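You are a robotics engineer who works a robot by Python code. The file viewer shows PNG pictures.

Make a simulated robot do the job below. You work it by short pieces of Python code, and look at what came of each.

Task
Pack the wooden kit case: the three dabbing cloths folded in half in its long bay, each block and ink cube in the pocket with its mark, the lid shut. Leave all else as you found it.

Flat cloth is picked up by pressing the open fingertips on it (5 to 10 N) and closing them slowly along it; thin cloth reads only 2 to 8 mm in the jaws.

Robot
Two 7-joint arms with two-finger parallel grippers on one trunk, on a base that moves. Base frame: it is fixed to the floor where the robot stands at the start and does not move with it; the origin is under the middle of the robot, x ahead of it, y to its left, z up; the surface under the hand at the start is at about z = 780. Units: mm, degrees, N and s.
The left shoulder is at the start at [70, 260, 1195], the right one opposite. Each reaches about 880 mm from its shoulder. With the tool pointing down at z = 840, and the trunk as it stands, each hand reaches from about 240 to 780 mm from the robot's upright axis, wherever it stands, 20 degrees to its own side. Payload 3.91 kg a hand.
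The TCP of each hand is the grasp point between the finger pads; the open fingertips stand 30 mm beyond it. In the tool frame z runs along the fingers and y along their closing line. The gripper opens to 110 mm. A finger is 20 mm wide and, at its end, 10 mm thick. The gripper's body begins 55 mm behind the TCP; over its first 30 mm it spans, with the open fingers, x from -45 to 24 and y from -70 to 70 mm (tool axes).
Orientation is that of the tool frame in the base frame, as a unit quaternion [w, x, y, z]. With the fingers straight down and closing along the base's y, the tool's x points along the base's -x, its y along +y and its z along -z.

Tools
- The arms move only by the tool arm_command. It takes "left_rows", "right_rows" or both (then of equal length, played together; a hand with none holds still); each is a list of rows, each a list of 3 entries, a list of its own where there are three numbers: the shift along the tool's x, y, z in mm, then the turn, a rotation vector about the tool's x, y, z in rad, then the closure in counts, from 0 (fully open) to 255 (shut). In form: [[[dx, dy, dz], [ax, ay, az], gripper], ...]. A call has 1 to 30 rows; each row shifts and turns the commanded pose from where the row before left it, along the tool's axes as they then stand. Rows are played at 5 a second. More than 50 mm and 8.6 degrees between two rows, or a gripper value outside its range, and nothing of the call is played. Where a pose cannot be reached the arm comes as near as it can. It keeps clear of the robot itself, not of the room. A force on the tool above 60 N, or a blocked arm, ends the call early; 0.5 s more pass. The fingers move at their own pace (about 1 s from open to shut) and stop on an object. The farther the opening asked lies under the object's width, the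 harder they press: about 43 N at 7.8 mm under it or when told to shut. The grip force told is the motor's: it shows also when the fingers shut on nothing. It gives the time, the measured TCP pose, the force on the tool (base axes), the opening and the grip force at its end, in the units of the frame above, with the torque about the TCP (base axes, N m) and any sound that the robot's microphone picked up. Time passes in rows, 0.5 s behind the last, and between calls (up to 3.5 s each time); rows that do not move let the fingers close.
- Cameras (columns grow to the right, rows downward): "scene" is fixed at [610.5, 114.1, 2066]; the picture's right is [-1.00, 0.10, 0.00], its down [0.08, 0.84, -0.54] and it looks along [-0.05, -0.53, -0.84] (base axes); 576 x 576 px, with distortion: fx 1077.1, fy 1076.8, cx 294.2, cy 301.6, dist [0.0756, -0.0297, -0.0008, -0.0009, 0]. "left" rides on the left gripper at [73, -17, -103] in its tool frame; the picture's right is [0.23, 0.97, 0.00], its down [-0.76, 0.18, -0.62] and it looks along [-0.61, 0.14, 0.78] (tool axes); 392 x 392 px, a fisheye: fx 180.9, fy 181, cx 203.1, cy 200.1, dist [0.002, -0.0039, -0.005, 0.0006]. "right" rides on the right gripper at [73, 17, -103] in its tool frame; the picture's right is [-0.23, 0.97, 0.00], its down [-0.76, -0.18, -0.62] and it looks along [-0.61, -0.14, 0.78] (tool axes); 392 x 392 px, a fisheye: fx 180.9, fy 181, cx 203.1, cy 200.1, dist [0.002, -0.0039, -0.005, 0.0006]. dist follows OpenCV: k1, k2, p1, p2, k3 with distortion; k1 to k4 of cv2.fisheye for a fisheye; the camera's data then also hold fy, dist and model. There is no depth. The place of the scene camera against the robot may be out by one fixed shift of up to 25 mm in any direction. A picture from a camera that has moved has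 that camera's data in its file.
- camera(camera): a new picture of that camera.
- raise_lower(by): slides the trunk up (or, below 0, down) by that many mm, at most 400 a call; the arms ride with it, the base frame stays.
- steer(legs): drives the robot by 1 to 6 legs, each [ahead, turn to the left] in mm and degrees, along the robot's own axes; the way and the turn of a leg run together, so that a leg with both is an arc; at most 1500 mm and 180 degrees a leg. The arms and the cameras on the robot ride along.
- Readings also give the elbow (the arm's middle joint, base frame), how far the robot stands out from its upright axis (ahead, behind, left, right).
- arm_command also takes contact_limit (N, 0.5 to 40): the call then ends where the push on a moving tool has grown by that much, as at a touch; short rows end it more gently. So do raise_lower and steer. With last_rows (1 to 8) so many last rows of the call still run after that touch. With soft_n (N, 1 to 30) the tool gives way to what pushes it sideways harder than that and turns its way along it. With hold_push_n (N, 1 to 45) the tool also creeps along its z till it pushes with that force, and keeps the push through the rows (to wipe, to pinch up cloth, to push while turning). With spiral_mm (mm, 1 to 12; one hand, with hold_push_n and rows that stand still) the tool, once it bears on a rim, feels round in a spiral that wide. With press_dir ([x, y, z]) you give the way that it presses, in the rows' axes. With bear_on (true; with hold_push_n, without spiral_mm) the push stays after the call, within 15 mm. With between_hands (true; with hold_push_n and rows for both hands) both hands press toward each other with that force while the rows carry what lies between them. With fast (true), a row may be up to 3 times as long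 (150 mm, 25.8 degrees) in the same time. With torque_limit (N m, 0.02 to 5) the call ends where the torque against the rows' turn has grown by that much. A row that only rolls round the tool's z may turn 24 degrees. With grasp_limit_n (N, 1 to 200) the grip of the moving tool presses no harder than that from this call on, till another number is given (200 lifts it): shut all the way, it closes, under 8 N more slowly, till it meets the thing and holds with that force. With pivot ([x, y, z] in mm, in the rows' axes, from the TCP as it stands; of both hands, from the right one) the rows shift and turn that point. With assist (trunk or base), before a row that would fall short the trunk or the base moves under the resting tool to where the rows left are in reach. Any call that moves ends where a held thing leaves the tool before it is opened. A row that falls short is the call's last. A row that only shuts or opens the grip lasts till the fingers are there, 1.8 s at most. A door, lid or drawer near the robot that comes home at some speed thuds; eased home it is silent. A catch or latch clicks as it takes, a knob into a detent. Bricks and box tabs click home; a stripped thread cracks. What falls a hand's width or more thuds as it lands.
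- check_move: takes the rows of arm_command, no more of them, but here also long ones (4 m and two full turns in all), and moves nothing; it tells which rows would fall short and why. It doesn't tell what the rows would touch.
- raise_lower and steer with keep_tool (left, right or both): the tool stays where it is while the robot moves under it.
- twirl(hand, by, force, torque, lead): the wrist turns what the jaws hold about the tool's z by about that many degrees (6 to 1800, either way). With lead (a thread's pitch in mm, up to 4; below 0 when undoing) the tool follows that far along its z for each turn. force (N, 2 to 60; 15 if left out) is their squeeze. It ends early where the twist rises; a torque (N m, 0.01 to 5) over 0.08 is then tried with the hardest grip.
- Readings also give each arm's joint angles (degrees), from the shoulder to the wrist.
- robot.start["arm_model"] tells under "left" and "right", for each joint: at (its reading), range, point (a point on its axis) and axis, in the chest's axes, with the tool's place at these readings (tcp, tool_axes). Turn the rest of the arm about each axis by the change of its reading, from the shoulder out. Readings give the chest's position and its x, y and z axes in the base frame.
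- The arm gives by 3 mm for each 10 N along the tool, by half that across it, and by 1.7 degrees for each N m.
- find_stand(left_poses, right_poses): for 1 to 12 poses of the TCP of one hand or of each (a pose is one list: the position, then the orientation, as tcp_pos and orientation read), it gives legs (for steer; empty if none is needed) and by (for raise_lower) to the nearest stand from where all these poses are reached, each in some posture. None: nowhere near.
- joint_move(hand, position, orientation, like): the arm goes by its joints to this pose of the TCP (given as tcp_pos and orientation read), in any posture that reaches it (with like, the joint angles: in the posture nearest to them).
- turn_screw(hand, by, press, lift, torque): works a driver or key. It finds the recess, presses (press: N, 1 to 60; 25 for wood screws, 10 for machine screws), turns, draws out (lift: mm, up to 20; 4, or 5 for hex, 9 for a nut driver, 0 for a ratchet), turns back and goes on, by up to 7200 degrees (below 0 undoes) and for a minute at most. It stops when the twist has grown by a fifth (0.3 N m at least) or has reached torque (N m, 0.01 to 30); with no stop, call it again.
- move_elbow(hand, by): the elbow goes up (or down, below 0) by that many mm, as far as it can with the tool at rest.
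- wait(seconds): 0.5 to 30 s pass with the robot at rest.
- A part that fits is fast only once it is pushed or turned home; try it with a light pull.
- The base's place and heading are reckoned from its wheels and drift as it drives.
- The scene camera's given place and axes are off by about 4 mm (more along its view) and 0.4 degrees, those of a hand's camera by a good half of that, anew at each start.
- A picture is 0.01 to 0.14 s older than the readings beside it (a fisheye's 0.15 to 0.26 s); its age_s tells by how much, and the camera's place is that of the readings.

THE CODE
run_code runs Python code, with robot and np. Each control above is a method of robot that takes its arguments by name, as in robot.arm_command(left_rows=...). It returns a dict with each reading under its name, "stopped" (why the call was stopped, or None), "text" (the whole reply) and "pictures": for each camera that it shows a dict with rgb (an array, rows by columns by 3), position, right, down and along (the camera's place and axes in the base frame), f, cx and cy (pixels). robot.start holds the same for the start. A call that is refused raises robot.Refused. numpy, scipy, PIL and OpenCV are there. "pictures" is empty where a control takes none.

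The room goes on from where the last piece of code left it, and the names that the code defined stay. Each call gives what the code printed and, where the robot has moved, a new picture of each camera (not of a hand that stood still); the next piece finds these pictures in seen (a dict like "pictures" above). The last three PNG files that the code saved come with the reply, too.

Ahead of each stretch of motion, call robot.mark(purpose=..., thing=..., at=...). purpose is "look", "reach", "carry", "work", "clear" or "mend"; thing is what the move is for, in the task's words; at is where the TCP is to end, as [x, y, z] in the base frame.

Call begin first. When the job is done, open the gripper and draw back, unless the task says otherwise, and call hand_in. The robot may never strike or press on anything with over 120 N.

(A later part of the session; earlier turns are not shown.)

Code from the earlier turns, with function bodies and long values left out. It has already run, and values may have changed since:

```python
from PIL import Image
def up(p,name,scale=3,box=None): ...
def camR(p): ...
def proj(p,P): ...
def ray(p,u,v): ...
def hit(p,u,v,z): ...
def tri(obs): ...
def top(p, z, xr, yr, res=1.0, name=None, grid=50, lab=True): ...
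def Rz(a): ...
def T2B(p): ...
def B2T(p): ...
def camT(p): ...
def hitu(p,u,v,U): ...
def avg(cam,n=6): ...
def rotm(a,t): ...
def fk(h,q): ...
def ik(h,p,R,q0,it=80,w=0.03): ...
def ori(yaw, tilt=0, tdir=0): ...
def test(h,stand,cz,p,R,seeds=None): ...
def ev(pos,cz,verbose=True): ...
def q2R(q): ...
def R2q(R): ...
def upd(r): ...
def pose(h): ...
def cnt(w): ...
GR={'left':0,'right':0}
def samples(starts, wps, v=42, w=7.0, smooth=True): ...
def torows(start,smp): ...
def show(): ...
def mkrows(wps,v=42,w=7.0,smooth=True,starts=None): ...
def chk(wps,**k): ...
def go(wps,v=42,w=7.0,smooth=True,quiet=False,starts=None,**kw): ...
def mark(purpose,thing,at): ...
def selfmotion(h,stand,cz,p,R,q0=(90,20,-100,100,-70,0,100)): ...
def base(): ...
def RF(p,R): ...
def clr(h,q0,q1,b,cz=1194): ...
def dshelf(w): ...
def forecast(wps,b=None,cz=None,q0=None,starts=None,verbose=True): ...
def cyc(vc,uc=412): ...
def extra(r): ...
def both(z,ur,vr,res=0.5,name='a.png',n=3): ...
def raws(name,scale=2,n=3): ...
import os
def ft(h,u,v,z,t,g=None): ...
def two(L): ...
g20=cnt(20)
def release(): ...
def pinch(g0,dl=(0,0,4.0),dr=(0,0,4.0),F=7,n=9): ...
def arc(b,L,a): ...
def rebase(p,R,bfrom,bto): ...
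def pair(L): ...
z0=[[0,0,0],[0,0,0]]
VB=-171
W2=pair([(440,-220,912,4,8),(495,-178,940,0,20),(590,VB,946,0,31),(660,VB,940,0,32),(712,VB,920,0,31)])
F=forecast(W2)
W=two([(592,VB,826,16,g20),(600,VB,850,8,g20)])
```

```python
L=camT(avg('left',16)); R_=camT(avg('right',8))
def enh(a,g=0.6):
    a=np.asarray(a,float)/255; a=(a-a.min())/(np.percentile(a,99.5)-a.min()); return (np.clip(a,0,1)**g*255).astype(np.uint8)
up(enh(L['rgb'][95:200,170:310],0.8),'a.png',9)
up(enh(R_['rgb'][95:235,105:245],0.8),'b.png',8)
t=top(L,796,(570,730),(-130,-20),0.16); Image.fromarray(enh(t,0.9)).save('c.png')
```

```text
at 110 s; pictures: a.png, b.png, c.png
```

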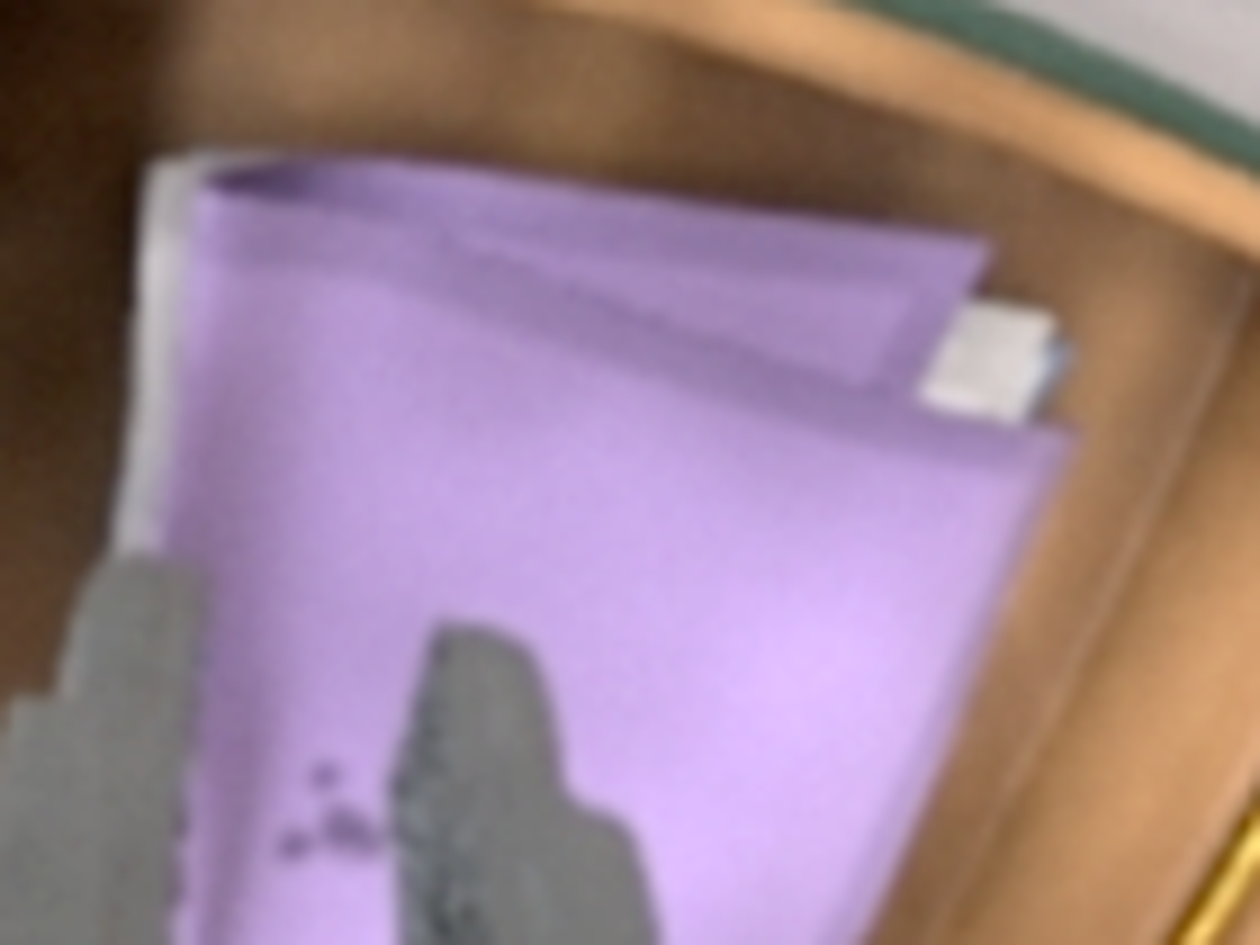

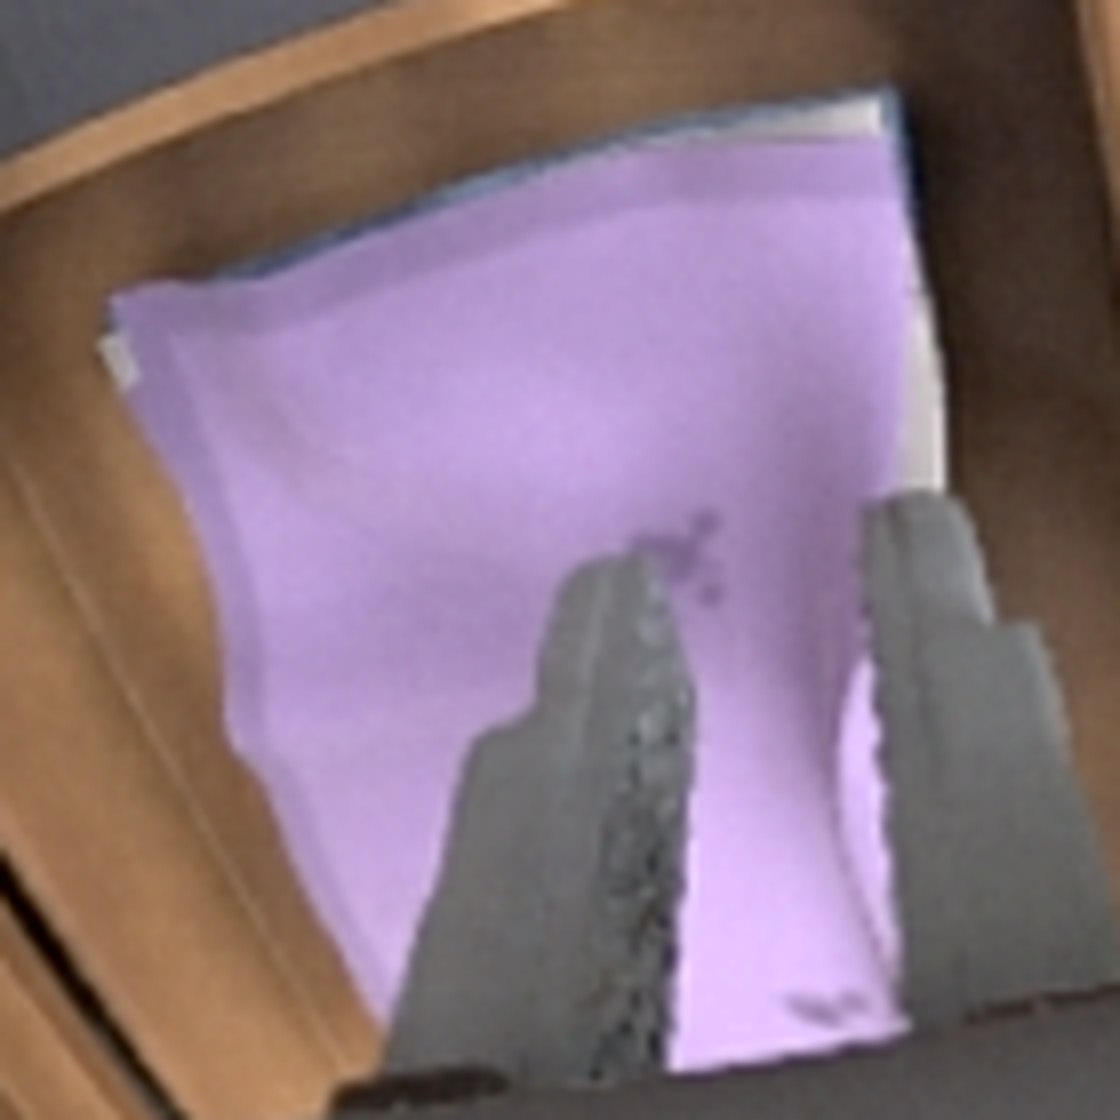

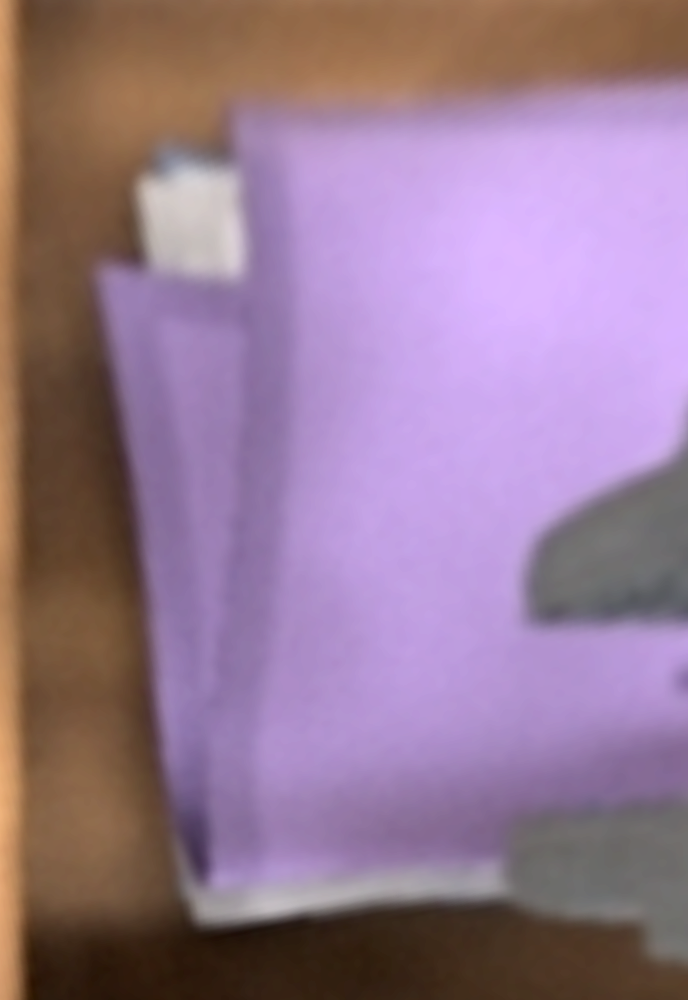

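```python
mark('mend','purple dabbing cloth',(650,-80,826))
r=go({'left':[ft('left',655,-88,830,2,g20),ft('left',660,-88,803,0,g20)]},v=[25,14])
Lb=camT(avg('left',6))
rows=[z0+[g20]]*2+[[[1.8,-2.4,0],[0,0,0],g20]]*4
r=upd(robot.arm_command(left_rows=rows,hold_push_n=2)); show(); extra(r)
La=camT(avg('left',6))
def cmp(ps,z,ur,vr,res,name,grid=25):
    ims=[]
    for p in ps:
        q=dict(p); q['rgb']=enh(p['rgb'],0.8); top(q,z,ur,vr,res,'t1.png',grid=grid); ims.append(np.asarray(Image.open('t1.png')))
    os.remove('t1.png'); Image.fromarray(np.hstack(ims)).save(name)
cmp([L,Lb,La],795,(560,740),(-140,-10),0.25,'a.png')
```

```text
left tcp [640.9 -88.2 861.9] z [   5.   -0. -100.] x [  0. 100.  -0.] w 20.2 gf 0.1 F [-0.1  0.1  0. ] elb [ 360. -110. 1126.] q [ 101.   -7. -147.   29.  -61.   54.   35.]
right tcp [ 596.7 -256.5  878.9] z [ 14.  -0. -99.] x [   0. -100.    1.] w 20.2 gf 0.2 F [-0.2 -0.1  0. ] elb [ 408. -444. 1163.] q [ 106.  -14. -120.   47.  -73.   26.   75.]
t 111.2 base [ -30.2 -388.9] hd 11.7 chest z 1078.2 stopped None
['left hand out of reach, approached as far as the arm can: row 4 (row 4: joint 3 at its end (1 is at the shoulder); short by 12.0 mm and 1.0 degrees)', "left joints allow a turn about the tool's z of: [210.0, -140.0]", 'stops so far: 1']
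left tcp [631.4 -80.6 856.2] z [   5.   -0. -100.] x [ -0. 100.  -0.] w 20.2 gf 0.1 F [ 0.   0.  -0.1] elb [ 358.  -91. 1134.] q [ 102.   -4. -139.   34.  -64.   46.   33.]
right tcp [ 596.3 -256.2  879.3] z [ 14.  -0. -99.] x [   0. -100.    1.] w 20.2 gf 0.1 F [-0.4 -0.   0. ] elb [ 408. -444. 1163.] q [ 106.  -14. -120.   47.  -73.   26.   75.]
t 112.9 base [ -30.2 -388.9] hd 11.7 chest z 1078.2 stopped None
['stops so far: 1']
at 113 s; pictures: scene, left, a.png
```

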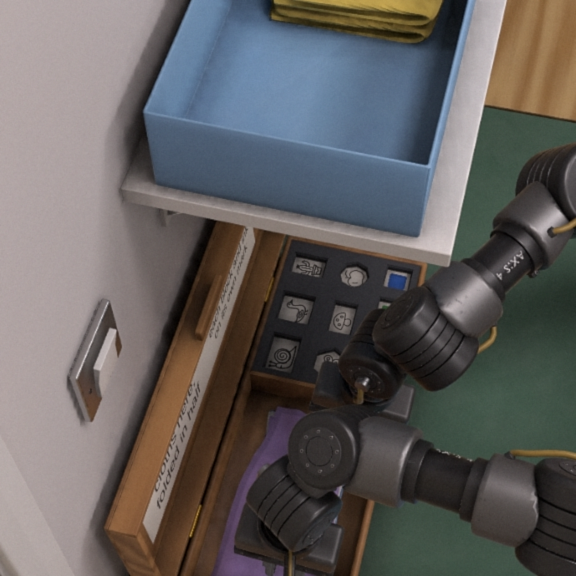

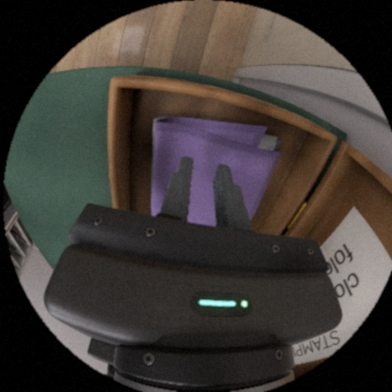

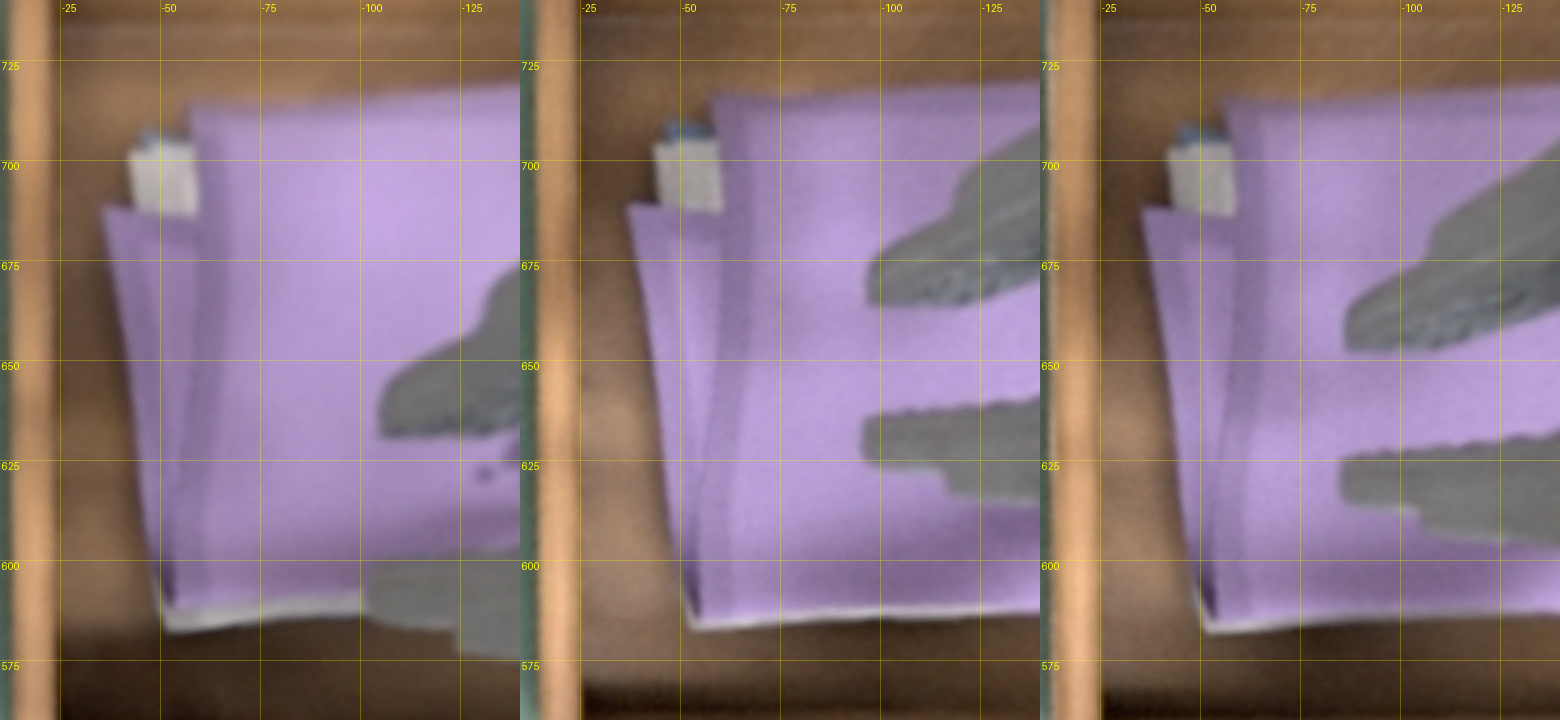

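```python
W={'left':[ft('left',668,-88,802,14,255)]}
t=chk({'left':W['left']+[ft('left',668,-88,790,14)]}); print(t)
if 'every row' in t:
    r=go(W,v=12)
    Lb=camT(avg('left',6))
    R=pose('left')[1]; d=(R.T@np.array([-2.4,1.8,0])).tolist()
    rows=[z0+[255]]*3+[[d,[0,0,0],255]]*4
    r=upd(robot.arm_command(left_rows=rows,hold_push_n=2,press_dir=(R.T@np.array([0,0,-1.])).tolist())); show(); extra(r)
    La=camT(avg('left',6))
    cmp([L,Lb,La],795,(560,740),(-140,-10),0.25,'a.png')
```

```text
every row is in reach
left tcp [660.7 -88.  831.3] z [ 24.   0. -97.] x [  0. 100.   0.] w 0.0 gf 31.8 F [-0.1  0.2 -0.3] elb [ 356.  -58. 1125.] q [ 100.    2. -127.   42.  -58.   25.   38.]
right tcp [ 596.3 -256.1  879.3] z [ 14.  -0. -99.] x [   0. -100.    1.] w 20.2 gf 0.0 F [-0.5  0.1 -0.3] elb [ 408. -444. 1163.] q [ 106.  -14. -120.   47.  -73.   26.   75.]
t 114.4 base [ -30.2 -388.9] hd 11.7 chest z 1078.2 stopped None
["left joints allow a turn about the tool's z of: [220.0, -180.0]", 'stops so far: 1']
left tcp [651.8 -81.5 826.2] z [ 25.   0. -97.] x [  0. 100.   0.] w 0.0 gf 32.2 F [ 0.3 -0.6  1.5] elb [ 352.  -40. 1127.] q [ 100.    5. -125.   48.  -58.   22.   38.]
right tcp [ 596.1 -256.3  879.4] z [ 14.  -0. -99.] x [   0. -100.    1.] w 20.2 gf 0.0 F [-0.4 -0.  -0.3] elb [ 408. -444. 1163.] q [ 106.  -14. -120.   47.  -73.   26.   75.]
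t 116.2 base [ -30.2 -388.9] hd 11.7 chest z 1078.3 stopped None
['stops so far: 1']
at 116 s; pictures: scene, left, a.png
```

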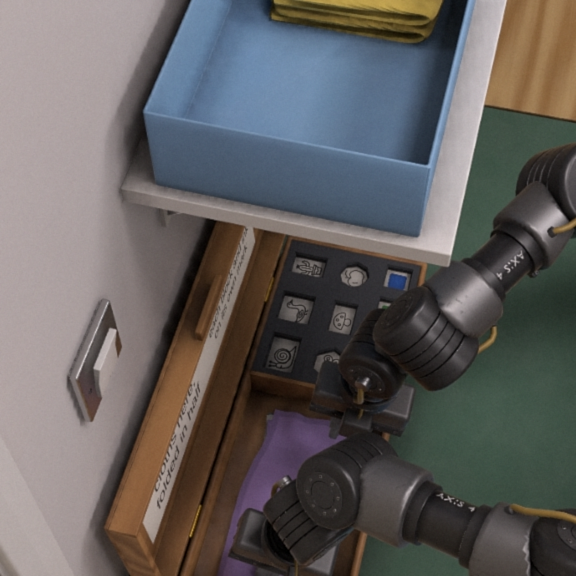

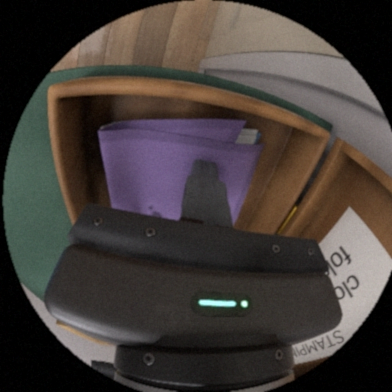

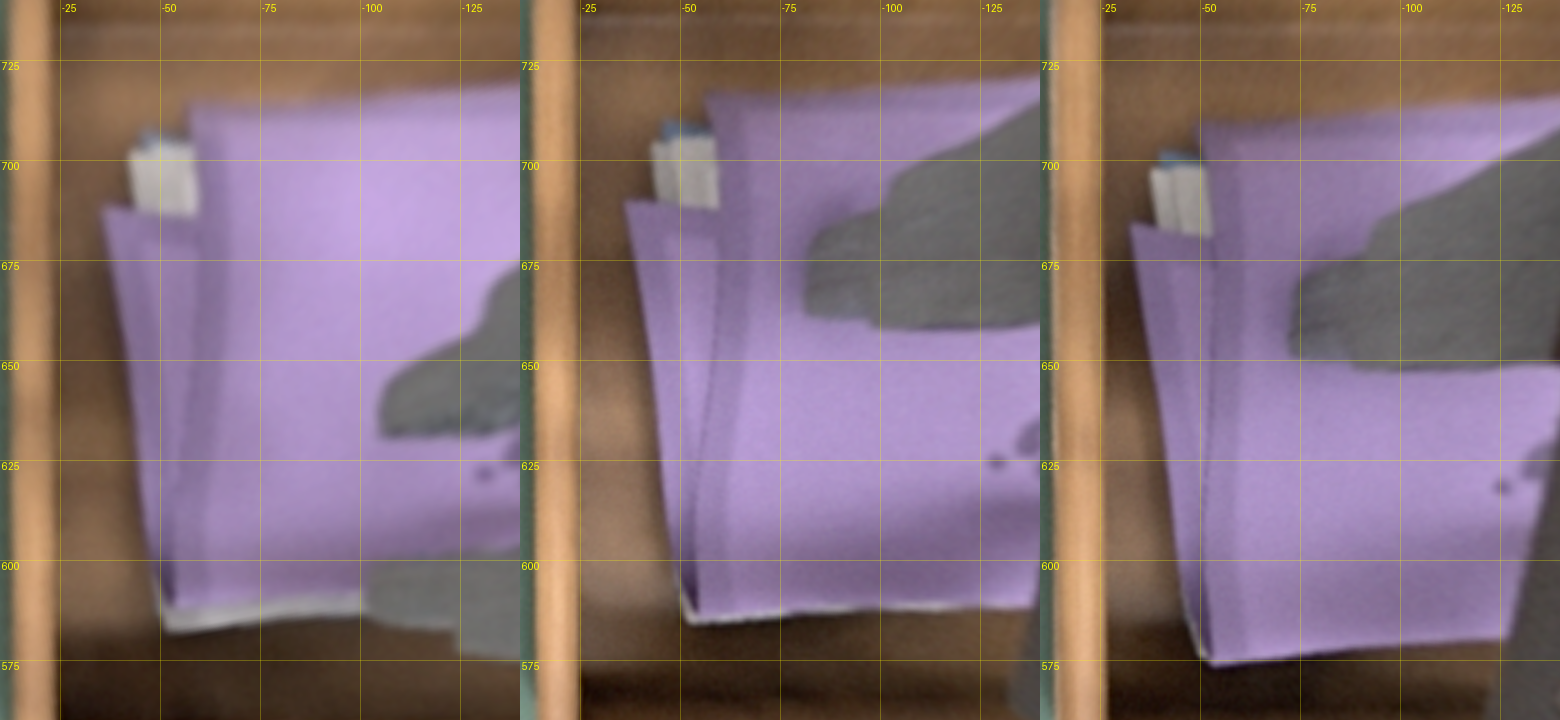

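```python
def oy(yaw,t=0): return ori(yaw)@rotm([0,1,0],np.radians(-t))   # wrist leans toward the camera side by t
print(oy(0,20)[:,2],oy(90,20)[:,2])
items={'snail':((703,-650),oy(82),(708,-364),oy(90)),'butterfly':((590,-728),oy(120),(645,-362),oy(90)),'red':((645,-592),oy(115),(585,-355),oy(90)),
'goose':((660,-830),oy(90),(708,-436),oy(90)),'goose0':((660,-830),oy(0),(708,-436),oy(0)),'cactus':((590,-848),oy(0),(708,-508),oy(0)),'apple':((740,-805),oy(20),(645,-508),oy(22)),
'green':((757,-627),oy(45,20),(585,-463),oy(90,20)),'blue':((768,-695),oy(40,22),(585,-518),oy(90,22))}
for fw,tn,cz in ((55,0,1078),(75,0,1078),(75,0,1030),(60,6,1078)):
    bb=arc(base(),fw,tn); print('stand',bb,cz)
    for n,(a,Ra,p,Rp) in items.items():
        st={'right':(np.array([*a,830.]),Ra)}
        F=forecast({'right':[((*a,890),Ra),((*p,890),Rp),((*p,860),Rp)]},b=bb,cz=cz,starts=st,q0={'right':[98,30,-108,80,-68,10,80]},verbose=False)['right']
        print('  %-10s shelf %3.0f margin %2.0f err %2.0f'%(n,min(x[0] for x in F),min(x[1] for x in F),max(x[2] for x in F)),F[0][5].round(0),F[-1][5].round(0))
```

```text
[ 0.3  0.  -0.9] [ 0.   0.3 -0.9]
stand [  23.6 -377.7   11.7] 1078
  snail      shelf 103 margin  4 err  0 [ 105.   37. -119.   70.  -76.   18.   52.] [ 102.   -4. -123.   38.  -78.   34.   54.]
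  butterfly  shelf  93 margin  2 err  0 [ 113.   58. -121.  102.  -77.   10.   23.] [ 104.    7. -111.   69.  -77.   20.   73.]
  red        shelf  90 margin  6 err  0 [ 108.   38. -118.   90.  -73.   14.   38.] [ 105.   10. -107.   86.  -77.   16.   88.]
  goose      shelf 104 margin  1 err  0 [ 111.   56. -125.   70.  -77.   17.   25.] [ 103.   10. -115.   54.  -79.   24.   56.]
  goose0     shelf 106 margin  1 err 13 [ 105.   57. -112.   68.  -83.   11.  111.] [ 103.   10. -114.   54.  -79.   23.  145.]
  cactus     shelf  96 margin  1 err 19 [ 112.   69. -116.   88.  -83.    8.  119.] [ 106.   20. -119.   65.  -75.   23.  146.]
  apple      shelf 109 margin  1 err 18 [  99.   33. -128.   26.  -81.   33.   75.] [ 104.   28. -107.   86.  -80.   13.  136.]
  green      shelf 135 margin 16 err  0 [  98.   44. -105.   70.  -63.   11.   86.] [ 101.   40. -100.  106.  -64.   11.   81.]
  blue       shelf 140 margin 17 err  0 [  98.   49. -106.   66.  -61.   13.   82.] [ 101.   48. -101.  108.  -64.   13.   75.]
stand [  43.2 -373.7   11.7] 1078
  snail      shelf  99 margin  4 err  0 [ 106.   40. -117.   77.  -76.   16.   55.] [ 103.    2. -116.   51.  -78.   26.   61.]
  butterfly  shelf  89 margin  1 err  0 [ 114.   61. -119.  107.  -79.    8.   25.] [ 105.    9. -109.   76.  -77.   18.   78.]
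  red        shelf  86 margin  6 err  0 [ 108.   40. -117.   96.  -74.   12.   41.] [ 105.   11. -106.   92.  -77.   14.   92.]
  goose      shelf  98 margin  1 err  3 [ 112.   59. -123.   76.  -79.   14.   26.] [ 104.   14. -114.   64.  -78.   21.   62.]
  goose0     shelf  99 margin  1 err 14 [ 106.   61. -113.   74.  -83.   10.  114.] [ 104.   14. -113.   64.  -78.   21.  152.]
  cactus     shelf  86 margin  1 err 23 [ 114.   72. -118.   93.  -83.    7.  121.] [ 108.   23. -119.   73.  -73.   22.  151.]
  apple      shelf 105 margin  1 err 11 [ 101.   42. -119.   43.  -82.   21.   82.] [ 105.   30. -107.   92.  -80.   13.  141.]
  green      shelf 136 margin 15 err  0 [  99.   47. -104.   77.  -63.    8.   89.] [ 101.   41. -100.  111.  -65.    9.   84.]
  blue       shelf 140 margin 16 err  0 [  99.   52. -105.   72.  -62.   10.   85.] [ 101.   50. -101.  113.  -64.   11.   77.]
stand [  43.2 -373.7   11.7] 1030
  snail      shelf 115 margin  1 err  3 [ 111.   39. -117.   76.  -81.   19.   54.] [ 108.    0. -118.   50.  -80.   32.   60.]
  butterfly  shelf  96 margin  1 err  8 [ 121.   60. -120.  107.  -83.   13.   25.] [ 111.    8. -113.   77.  -76.   25.   79.]
  red        shelf 106 margin  2 err  0 [ 114.   40. -116.   96.  -78.   17.   41.] [ 110.   11. -104.   92.  -80.   19.   92.]
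  goose      shelf 106 margin  1 err 10 [ 118.   58. -125.   75.  -83.   17.   25.] [ 111.   12. -119.   65.  -77.   29.   62.]
  goose0     shelf 106 margin  1 err 11 [ 118.   58. -125.   75.  -83.   17.  115.] [ 111.   12. -119.   65.  -77.   28.  152.]
  cactus     shelf  92 margin  1 err 14 [ 131.   69. -134.   93.  -83.   14.  122.] [ 115.   21. -126.   74.  -71.   30.  153.]
  apple      shelf 112 margin  1 err 10 [ 108.   40. -127.   42.  -83.   27.   81.] [ 113.   29. -112.   92.  -79.   19.  141.]
  green      shelf 139 margin 11 err  0 [ 104.   47. -104.   76.  -68.   11.   89.] [106.  41. -97. 111. -68.  14.  86.]
  blue       shelf 141 margin 11 err  0 [ 104.   52. -105.   72.  -67.   12.   85.] [107.  50. -99. 113. -68.  16.  79.]
stand [  27.8 -373.7   17.7] 1078
  snail      shelf 102 margin  2 err  0 [ 107.   49. -118.   79.  -78.   14.   55.] [ 103.   12. -114.   58.  -78.   22.   64.]
  butterfly  shelf  81 margin  1 err 13 [ 116.   70. -119.  107.  -83.    7.   23.] [ 107.   17. -113.   82.  -74.   18.   82.]
  red        shelf  89 margin  4 err  0 [ 110.   49. -118.   98.  -76.   11.   41.] [ 106.   19. -107.   97.  -77.   13.   94.]
  goose      shelf  91 margin  1 err 14 [ 114.   68. -122.   76.  -82.   11.   24.] [ 106.   22. -117.   71.  -75.   21.   65.]
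  goose0     shelf  92 margin  1 err 20 [ 111.   68. -117.   75.  -83.    9.  113.] [ 106.   22. -117.   71.  -76.   21.  155.]
  cactus     shelf  73 margin  1 err 50 [ 122.   80. -123.   92.  -83.    5.  118.] [ 112.   30. -127.   79.  -69.   23.  154.]
  apple      shelf 102 margin  1 err 14 [ 103.   51. -119.   45.  -83.   19.   81.] [ 108.   38. -111.   96.  -79.   13.  142.]
  green      shelf 138 margin 14 err  0 [ 100.   56. -105.   79.  -64.    8.   88.] [ 102.   50. -101.  114.  -65.    9.   84.]
  blue       shelf 141 margin 15 err  0 [ 100.   61. -106.   74.  -62.   10.   84.] [ 103.   59. -102.  115.  -65.   11.   77.]
at 116 s; pictures: none, as the robot has not moved
```

```python
def bestq(h,bb,cz,p,R,q0=(98,30,-108,80,-68,10,80)):
    q,e,m,pts=test(h,bb,cz,p,R,seeds=(list(q0),))
    c=min(dshelf(w) for w in (pts[3],(pts[3]+pts[4])/2,pts[4])); return q,e,m,c
for fw,tn,cz in ((75,0,1128),(85,-6,1128),(85,-6,1078),(100,-10,1128),(100,-10,1170),(70,-6,1150)):
    bb=arc(base(),fw,tn); print('stand',bb,cz); o=[]
    for n,(a,Ra,p,Rp) in items.items():
        X=[bestq('right',bb,cz,pp,RR) for pp,RR in (((*a,828),Ra),((*a,888),Ra),((*((np.array(a)+p)/2),888),Rp),((*p,888),Rp))]
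        o.append('%s m%.0f c%.0f e%.0f'%(n,min(x[2] for x in X),min(x[3] for x in X),max(x[1] for x in X)))
    print('   ',' | '.join(o)); print('    left',np.round(bestq('left',bb,cz,(660,-55,826),ori(-70))[1:]))
```

```text
stand [  43.2 -373.7   11.7] 1128
    snail m6 c77 e0 | butterfly m1 c69 e0 | red m8 c58 e0 | goose m1 c80 e0 | goose0 m1 c97 e1 | cactus m1 c97 e6 | apple m1 c79 e0 | green m15 c123 e0 | blue m15 c132 e0
    left [  0.  10. 233.]
stand [  53.8 -376.     5.7] 1128
    snail m8 c79 e0 | butterfly m5 c68 e0 | red m11 c61 e0 | goose m3 c83 e0 | goose0 m1 c97 e0 | cactus m1 c100 e1 | apple m4 c79 e0 | green m16 c119 e0 | blue m17 c129 e0
    left [  0.  10. 237.]
stand [  53.8 -376.     5.7] 1078
    snail m6 c92 e0 | butterfly m2 c83 e0 | red m9 c73 e0 | goose m1 c97 e0 | goose0 m1 c109 e0 | cactus m1 c110 e1 | apple m3 c90 e0 | green m14 c131 e0 | blue m14 c137 e0
    left [  0.   9. 236.]
stand [  69.  -377.2    1.7] 1128
    snail m7 c78 e0 | butterfly m7 c66 e0 | red m12 c60 e0 | goose m5 c81 e0 | goose0 m1 c95 e0 | cactus m1 c100 e0 | apple m5 c78 e0 | green m17 c117 e0 | blue m17 c128 e0
    left [  0.  10. 239.]
stand [  69.  -377.2    1.7] 1170
    snail m7 c70 e0 | butterfly m9 c57 e0 | red m12 c53 e0 | goose m7 c71 e0 | goose0 m1 c87 e0 | cactus m3 c93 e0 | apple m7 c71 e0 | green m18 c106 e0 | blue m20 c116 e0
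    left [  0.  12. 241.]
stand [  38.9 -378.3    5.7] 1150
    snail m8 c80 e0 | butterfly m7 c69 e0 | red m11 c62 e0 | goose m5 c83 e0 | goose0 m1 c98 e0 | cactus m1 c102 e0 | apple m5 c80 e0 | green m17 c115 e0 | blue m18 c125 e0
    left [  0.  10. 237.]
at 116 s; pictures: none, as the robot has not moved
```

```python
T_=14
items={'snail':((703,-650),oy(82,T_),(708,-364),oy(90,T_)),'butterfly':((590,-728),oy(120,T_),(645,-362),oy(90,T_)),'butterfly60':((590,-728),oy(60,T_),(645,-362),oy(90,T_)),'red':((645,-592),oy(115,T_),(585,-355),oy(90,T_)),
'goose':((660,-830),oy(90,T_),(708,-436),oy(90,T_)),'goose0':((660,-830),oy(0,T_),(708,-436),oy(0,T_)),'cactus':((590,-848),oy(0,T_),(708,-508),oy(0,T_)),'apple':((740,-805),oy(60,T_),(645,-508),oy(67,T_)),
'green':((757,-627),oy(45,20),(585,-463),oy(90,20)),'blue':((768,-695),oy(40,22),(585,-518),oy(90,22))}
for fw,tn,cz in ((65,0,1078),(70,-6,1078),(85,-6,1078),(80,-10,1078)):
    bb=arc(base(),fw,tn); print('stand',bb,cz); o=[]
    for n,(a,Ra,p,Rp) in items.items():
        X=[bestq('right',bb,cz,pp,RR) for pp,RR in (((*a,828),Ra),((*a,888),Ra),((*((np.array(a)+p)/2),888),Rp),((*p,888),Rp))]
        o.append('%s m%.0f c%.0f e%.0f'%(n,min(x[2] for x in X),min(x[3] for x in X),max(x[1] for x in X)))
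    print('   ',' | '.join(o)); print('    left',np.round(bestq('left',bb,cz,(660,-55,826),ori(-70))[1:]))
```

```text
stand [  33.4 -375.7   11.7] 1078
    snail m9 c116 e0 | butterfly m1 c110 e0 | butterfly60 m2 c110 e0 | red m9 c106 e0 | goose m1 c115 e0 | goose0 m1 c121 e1 | cactus m1 c120 e18 | apple m5 c125 e0 | green m12 c136 e0 | blue m12 c140 e0
    left [  0.  10. 232.]
stand [  38.9 -378.3    5.7] 1078
    snail m11 c117 e0 | butterfly m4 c112 e0 | butterfly60 m6 c112 e0 | red m12 c107 e0 | goose m3 c117 e0 | goose0 m3 c126 e0 | cactus m1 c126 e2 | apple m11 c124 e0 | green m14 c133 e0 | blue m14 c136 e0
    left [  0.   9. 235.]
stand [  53.8 -376.     5.7] 1078
    snail m11 c113 e0 | butterfly m4 c109 e0 | butterfly60 m6 c109 e0 | red m12 c103 e0 | goose m2 c113 e0 | goose0 m2 c122 e0 | cactus m1 c119 e3 | apple m8 c120 e0 | green m14 c131 e0 | blue m14 c137 e0
    left [  0.   9. 236.]
stand [  49.1 -379.6    1.7] 1078
    snail m12 c118 e0 | butterfly m7 c114 e0 | butterfly60 m9 c114 e0 | red m13 c108 e0 | goose m5 c119 e0 | goose0 m3 c126 e0 | cactus m2 c126 e0 | apple m12 c123 e0 | green m14 c131 e0 | blue m15 c135 e0
    left [  0.   9. 237.]
at 116 s; pictures: none, as the robot has not moved
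```

```python
mark('clear','purple dabbing cloth',(520,20,880))
r=upd(robot.raise_lower(by=40))
B2=base(); LEG=(80,-10); b3=arc(B2,*LEG)
pl,Rl=rebase((645,-62,876),ori(-110,0),b3,B2); pr,Rr=rebase((640,-350,905),oy(90,14),b3,B2); print(pl,pr)
W={'left':[((pl+pose('left')[0])/2+[0,0,6],ori(-95,7),cnt(22)),(pl,Rl,cnt(22))],'right':[((pr+pose('right')[0])/2,ori(95,7)@rotm([0,1,0],np.radians(-7)),cnt(50)),(pr,Rr,cnt(50))]}
F=forecast(W); t=chk(W); print(t)
if 'every row' in t:
    r=go(W,v=35)
    mark('reach','purple dabbing cloth',(645,-62,876))
    r=upd(robot.steer(legs=[list(LEG)])); show(); extra(r)
L5=camT(avg('left',8)); A8=camT(avg('right',8))
cmp([L5],796,(550,760),(-200,-0),0.25,'a.png'); top(A8,826,(540,780),(-560,-300),0.25,'b.png',grid=25)
```

```text
[501.4  27.3 876. ] [ 546.5 -257.2  905. ]
left shelf 205 elbow [ 341.   -2. 1182.] tcp [622. -59. 870.] | margin 18 err 0 end q [ 109.   27. -126.   81.  -66.   21.   31.] end elbow [ 281.   97. 1214.]
right shelf 100 elbow [ 432. -491. 1211.] tcp [ 577. -257.  914.] | margin 11 err 0 end q [ 104.    2. -108.   71.  -63.   22.   76.] end elbow [ 450. -535. 1197.]
every row is in reach
left tcp [500.7  27.1 876. ] z [   1.   -0. -100.] x [17. 98. -0.] w 22.1 gf 0.0 F [ 0.2  0.2 -0.1] elb [ 279.   97. 1215.] q [ 109.   28. -126.   81.  -66.   21.   30.]
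right tcp [ 546.  -257.6  905.5] z [ -4.  24. -97.] x [ 17. -96. -24.] w 50.2 gf 0.1 F [-0.2  0.2  0. ] elb [ 448. -536. 1196.] q [ 103.    1. -107.   71.  -64.   22.   76.]
t 119.7 base [ -30.2 -388.9] hd 11.7 chest z 1117.4 stopped None
["left joints allow a turn about the tool's z of: [210.0, -150.0]", "right joints allow a turn about the tool's z of: [100.0, -270.0]", 'stops so far: 1']
left tcp [640.2 -57.8 877. ] z [   0.   -0. -100.] x [33. 94.  0.] w 22.1 gf 0.0 F [-0.4  0.2  0.1] elb [ 435.   46. 1215.] q [ 109.   28. -126.   81.  -66.   21.   30.]
right tcp [ 638.2 -345.8  906.8] z [  0.  24. -97.] x [  1. -97. -24.] w 50.2 gf 0.0 F [-0.5  0.   0. ] elb [ 496. -604. 1196.] q [ 103.    1. -107.   70.  -64.   22.   76.]
t 121.5 base [  43.9 -381.9] hd 2.3 chest z 1117.5 stopped None
['stops so far: 1']
at 121 s; pictures: scene, right, left, a.png, b.png
```

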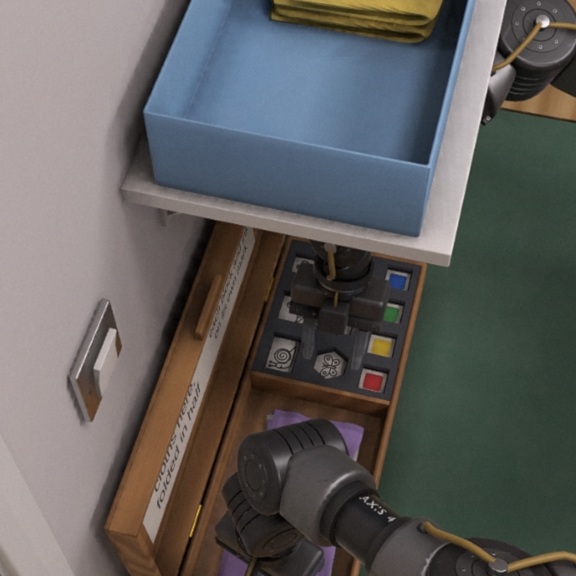

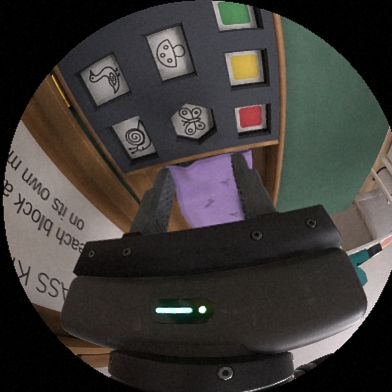

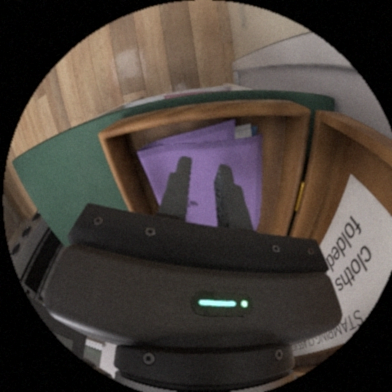

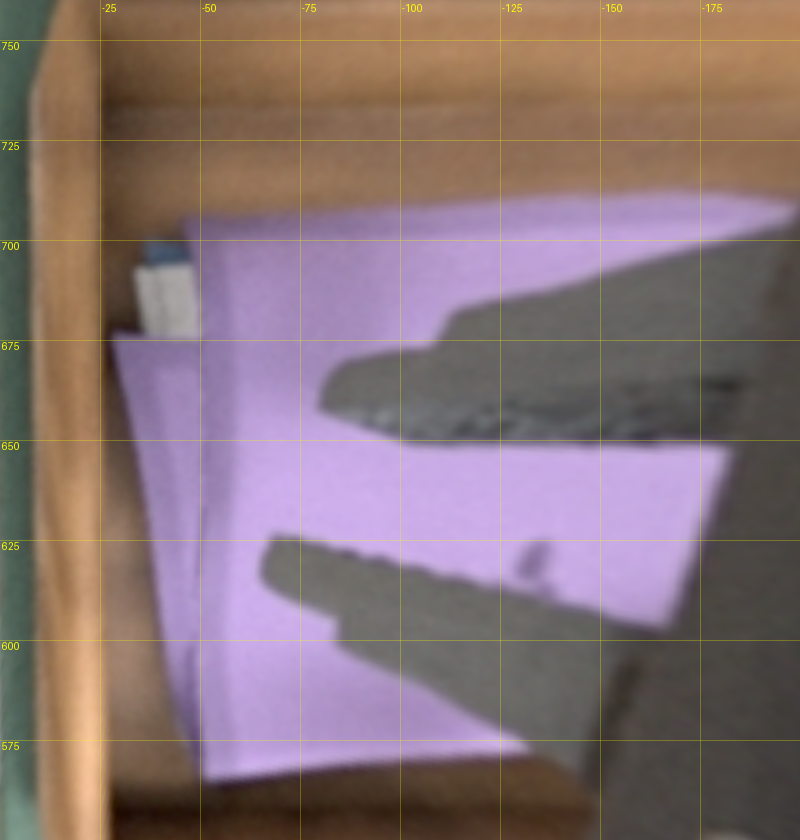

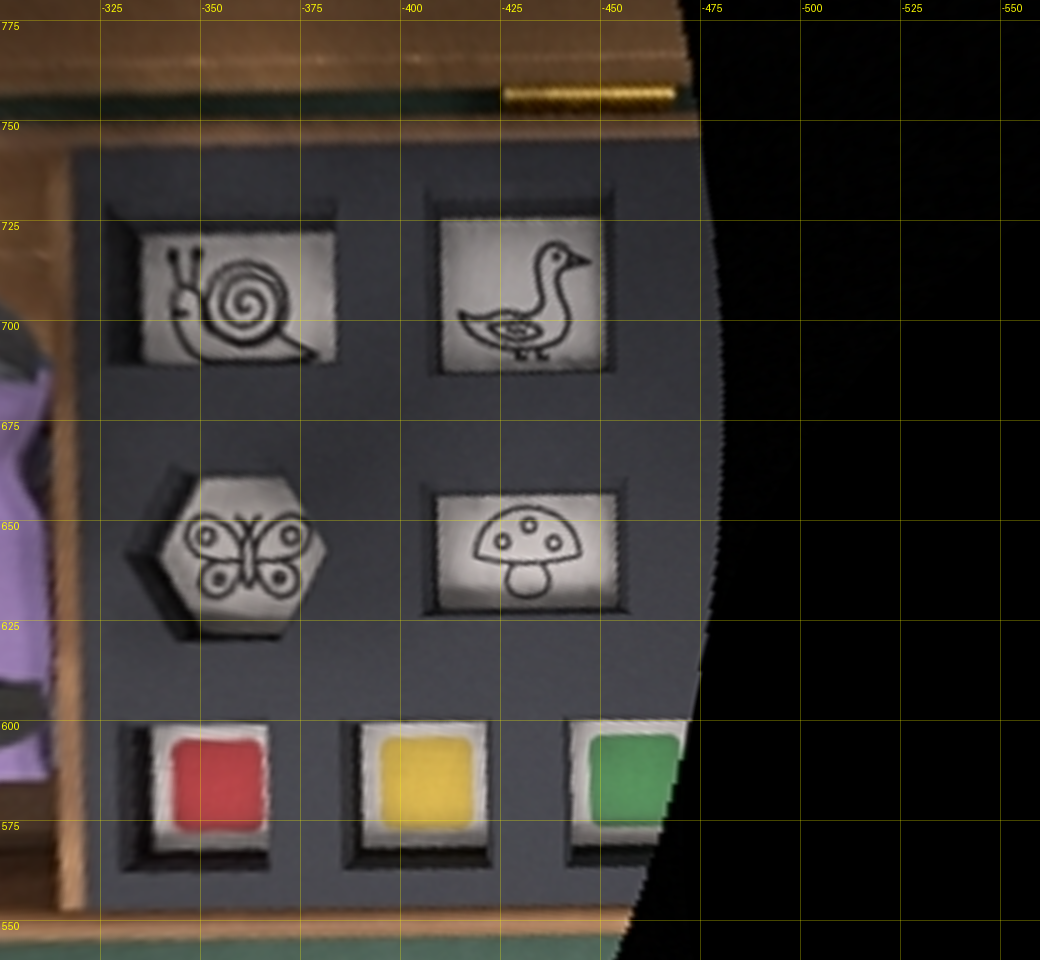

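```python
Rm=ori(-80,-1.2,10); g35=cnt(35)
W={'left':[((645,-47,850),Rm,g35),((646.8,-44.5,832),Rm,g35)]}
t=chk(W); print(t)
mark('mend','purple dabbing cloth',(647,-44,826))
if 'every row' in t: r=go(W,v=[20,12])
Lb=camT(avg('left',8))
cmp([Lb],795,(550,740),(-130,-0),0.2,'a.png'); up(enh(Lb['rgb'][80:240,100:300],0.8),'b.png',6)
```

```text
every row is in reach
left tcp [648.6 -44.9 831. ] z [  -2.   -1. -100.] x [-17.  99.  -0.] w 35.0 gf 0.1 F [0.1 0.1 0.2] elb [ 445.   47. 1171.] q [ 102.   28. -122.   74.  -68.   18.   54.]
right tcp [ 639.9 -346.3  905.5] z [  0.  24. -97.] x [  1. -97. -24.] w 50.2 gf 0.0 F [-0.3 -0.2 -0.1] elb [ 496. -604. 1196.] q [ 103.    1. -107.   70.  -64.   22.   76.]
t 123.5 base [  44.  -381.9] hd 2.3 chest z 1117.4 stopped None
["left joints allow a turn about the tool's z of: [230.0, -120.0]", 'stops so far: 1']
at 123 s; pictures: scene, left, a.png, b.png
```

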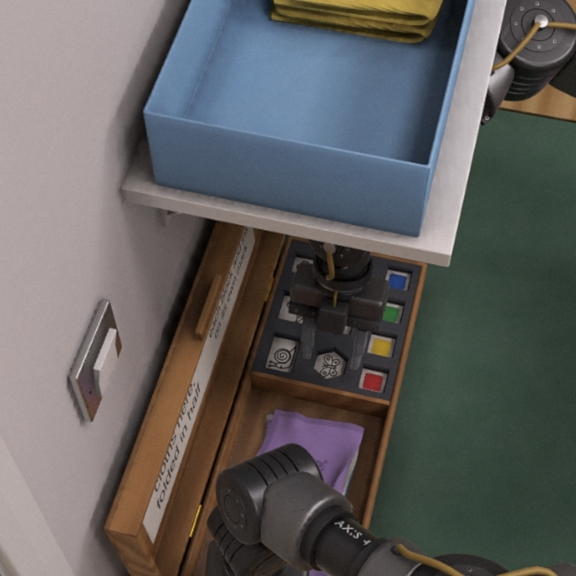

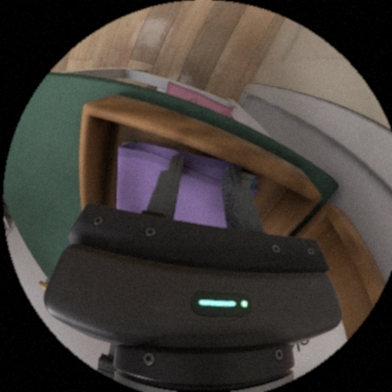

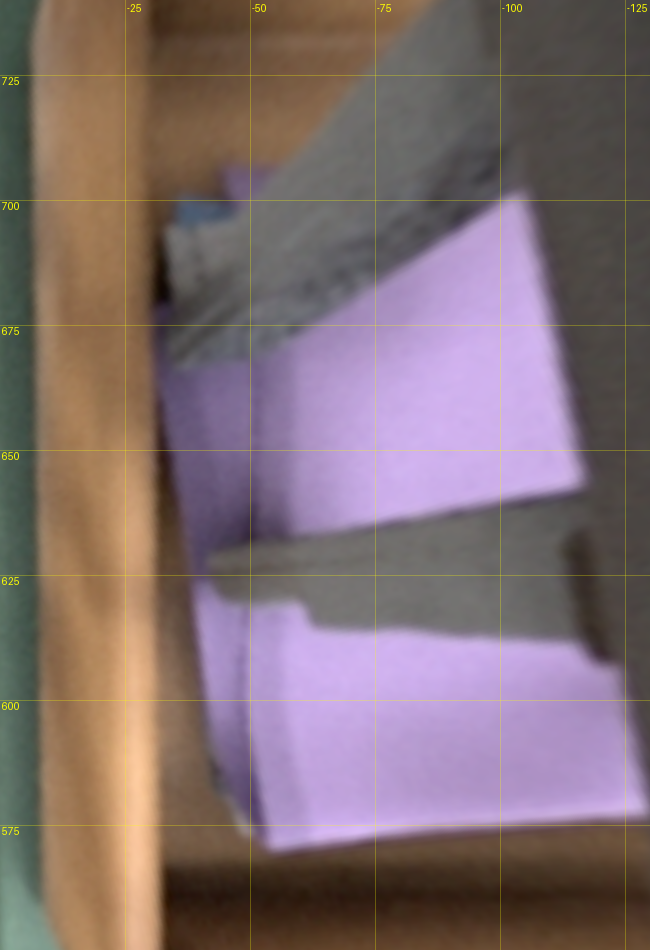

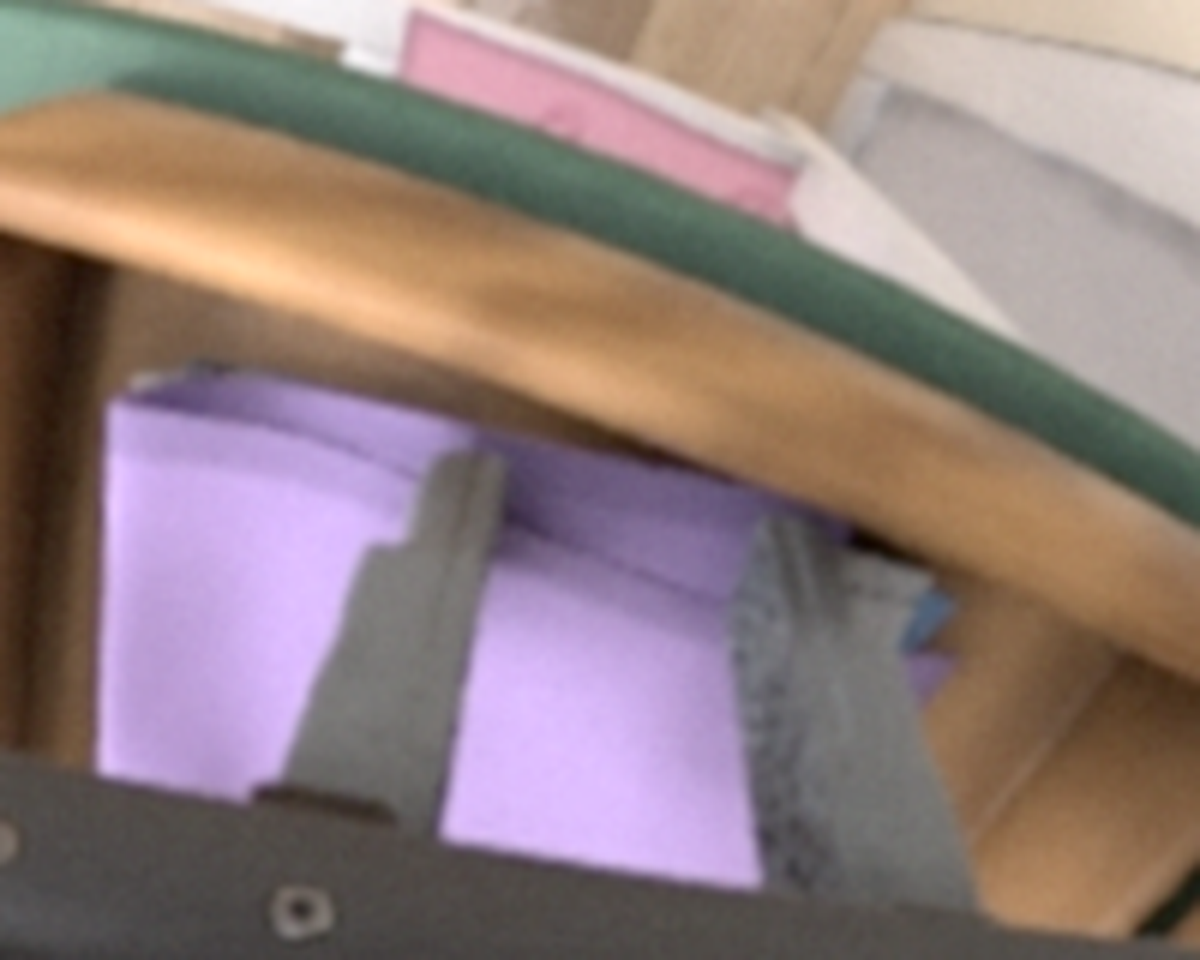

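```python
rows=[[[1.5,-1.3,2.5],[0,0,0],g35]]+[z0+[g35]]*3+[z0+[cnt(w)] for w in (39,43,47,51)]
r=upd(robot.arm_command(left_rows=rows,hold_push_n=5)); GR['left']=cnt(51); show(); extra(r); print(B2T(r['left_wrist_torque'])*100)
La=camT(avg('left',8))
cmp([Lb,La],795,(550,740),(-130,-0),0.2,'a.png'); up(enh(La['rgb'][80:240,100:300],0.8),'b.png',6)
```

```text
left tcp [646.3 -44.  825.3] z [  -2.   -1. -100.] x [-17.  99.  -0.] w 50.4 gf 0.0 F [-0.4  0.4  5. ] elb [ 444.   50. 1167.] q [ 101.   28. -122.   74.  -68.   17.   54.]
right tcp [ 639.3 -346.2  905.7] z [  0.  24. -97.] x [  1. -97. -24.] w 50.2 gf 0.0 F [-0.3 -0.2 -0.2] elb [ 496. -604. 1196.] q [ 103.    1. -107.   70.  -64.   22.   76.]
t 125.4 base [  43.9 -381.9] hd 2.3 chest z 1117.4 stopped None
['stops so far: 1']
[-0.3  0.9 -1. ]
at 125 s; pictures: scene, left, a.png, b.png
```

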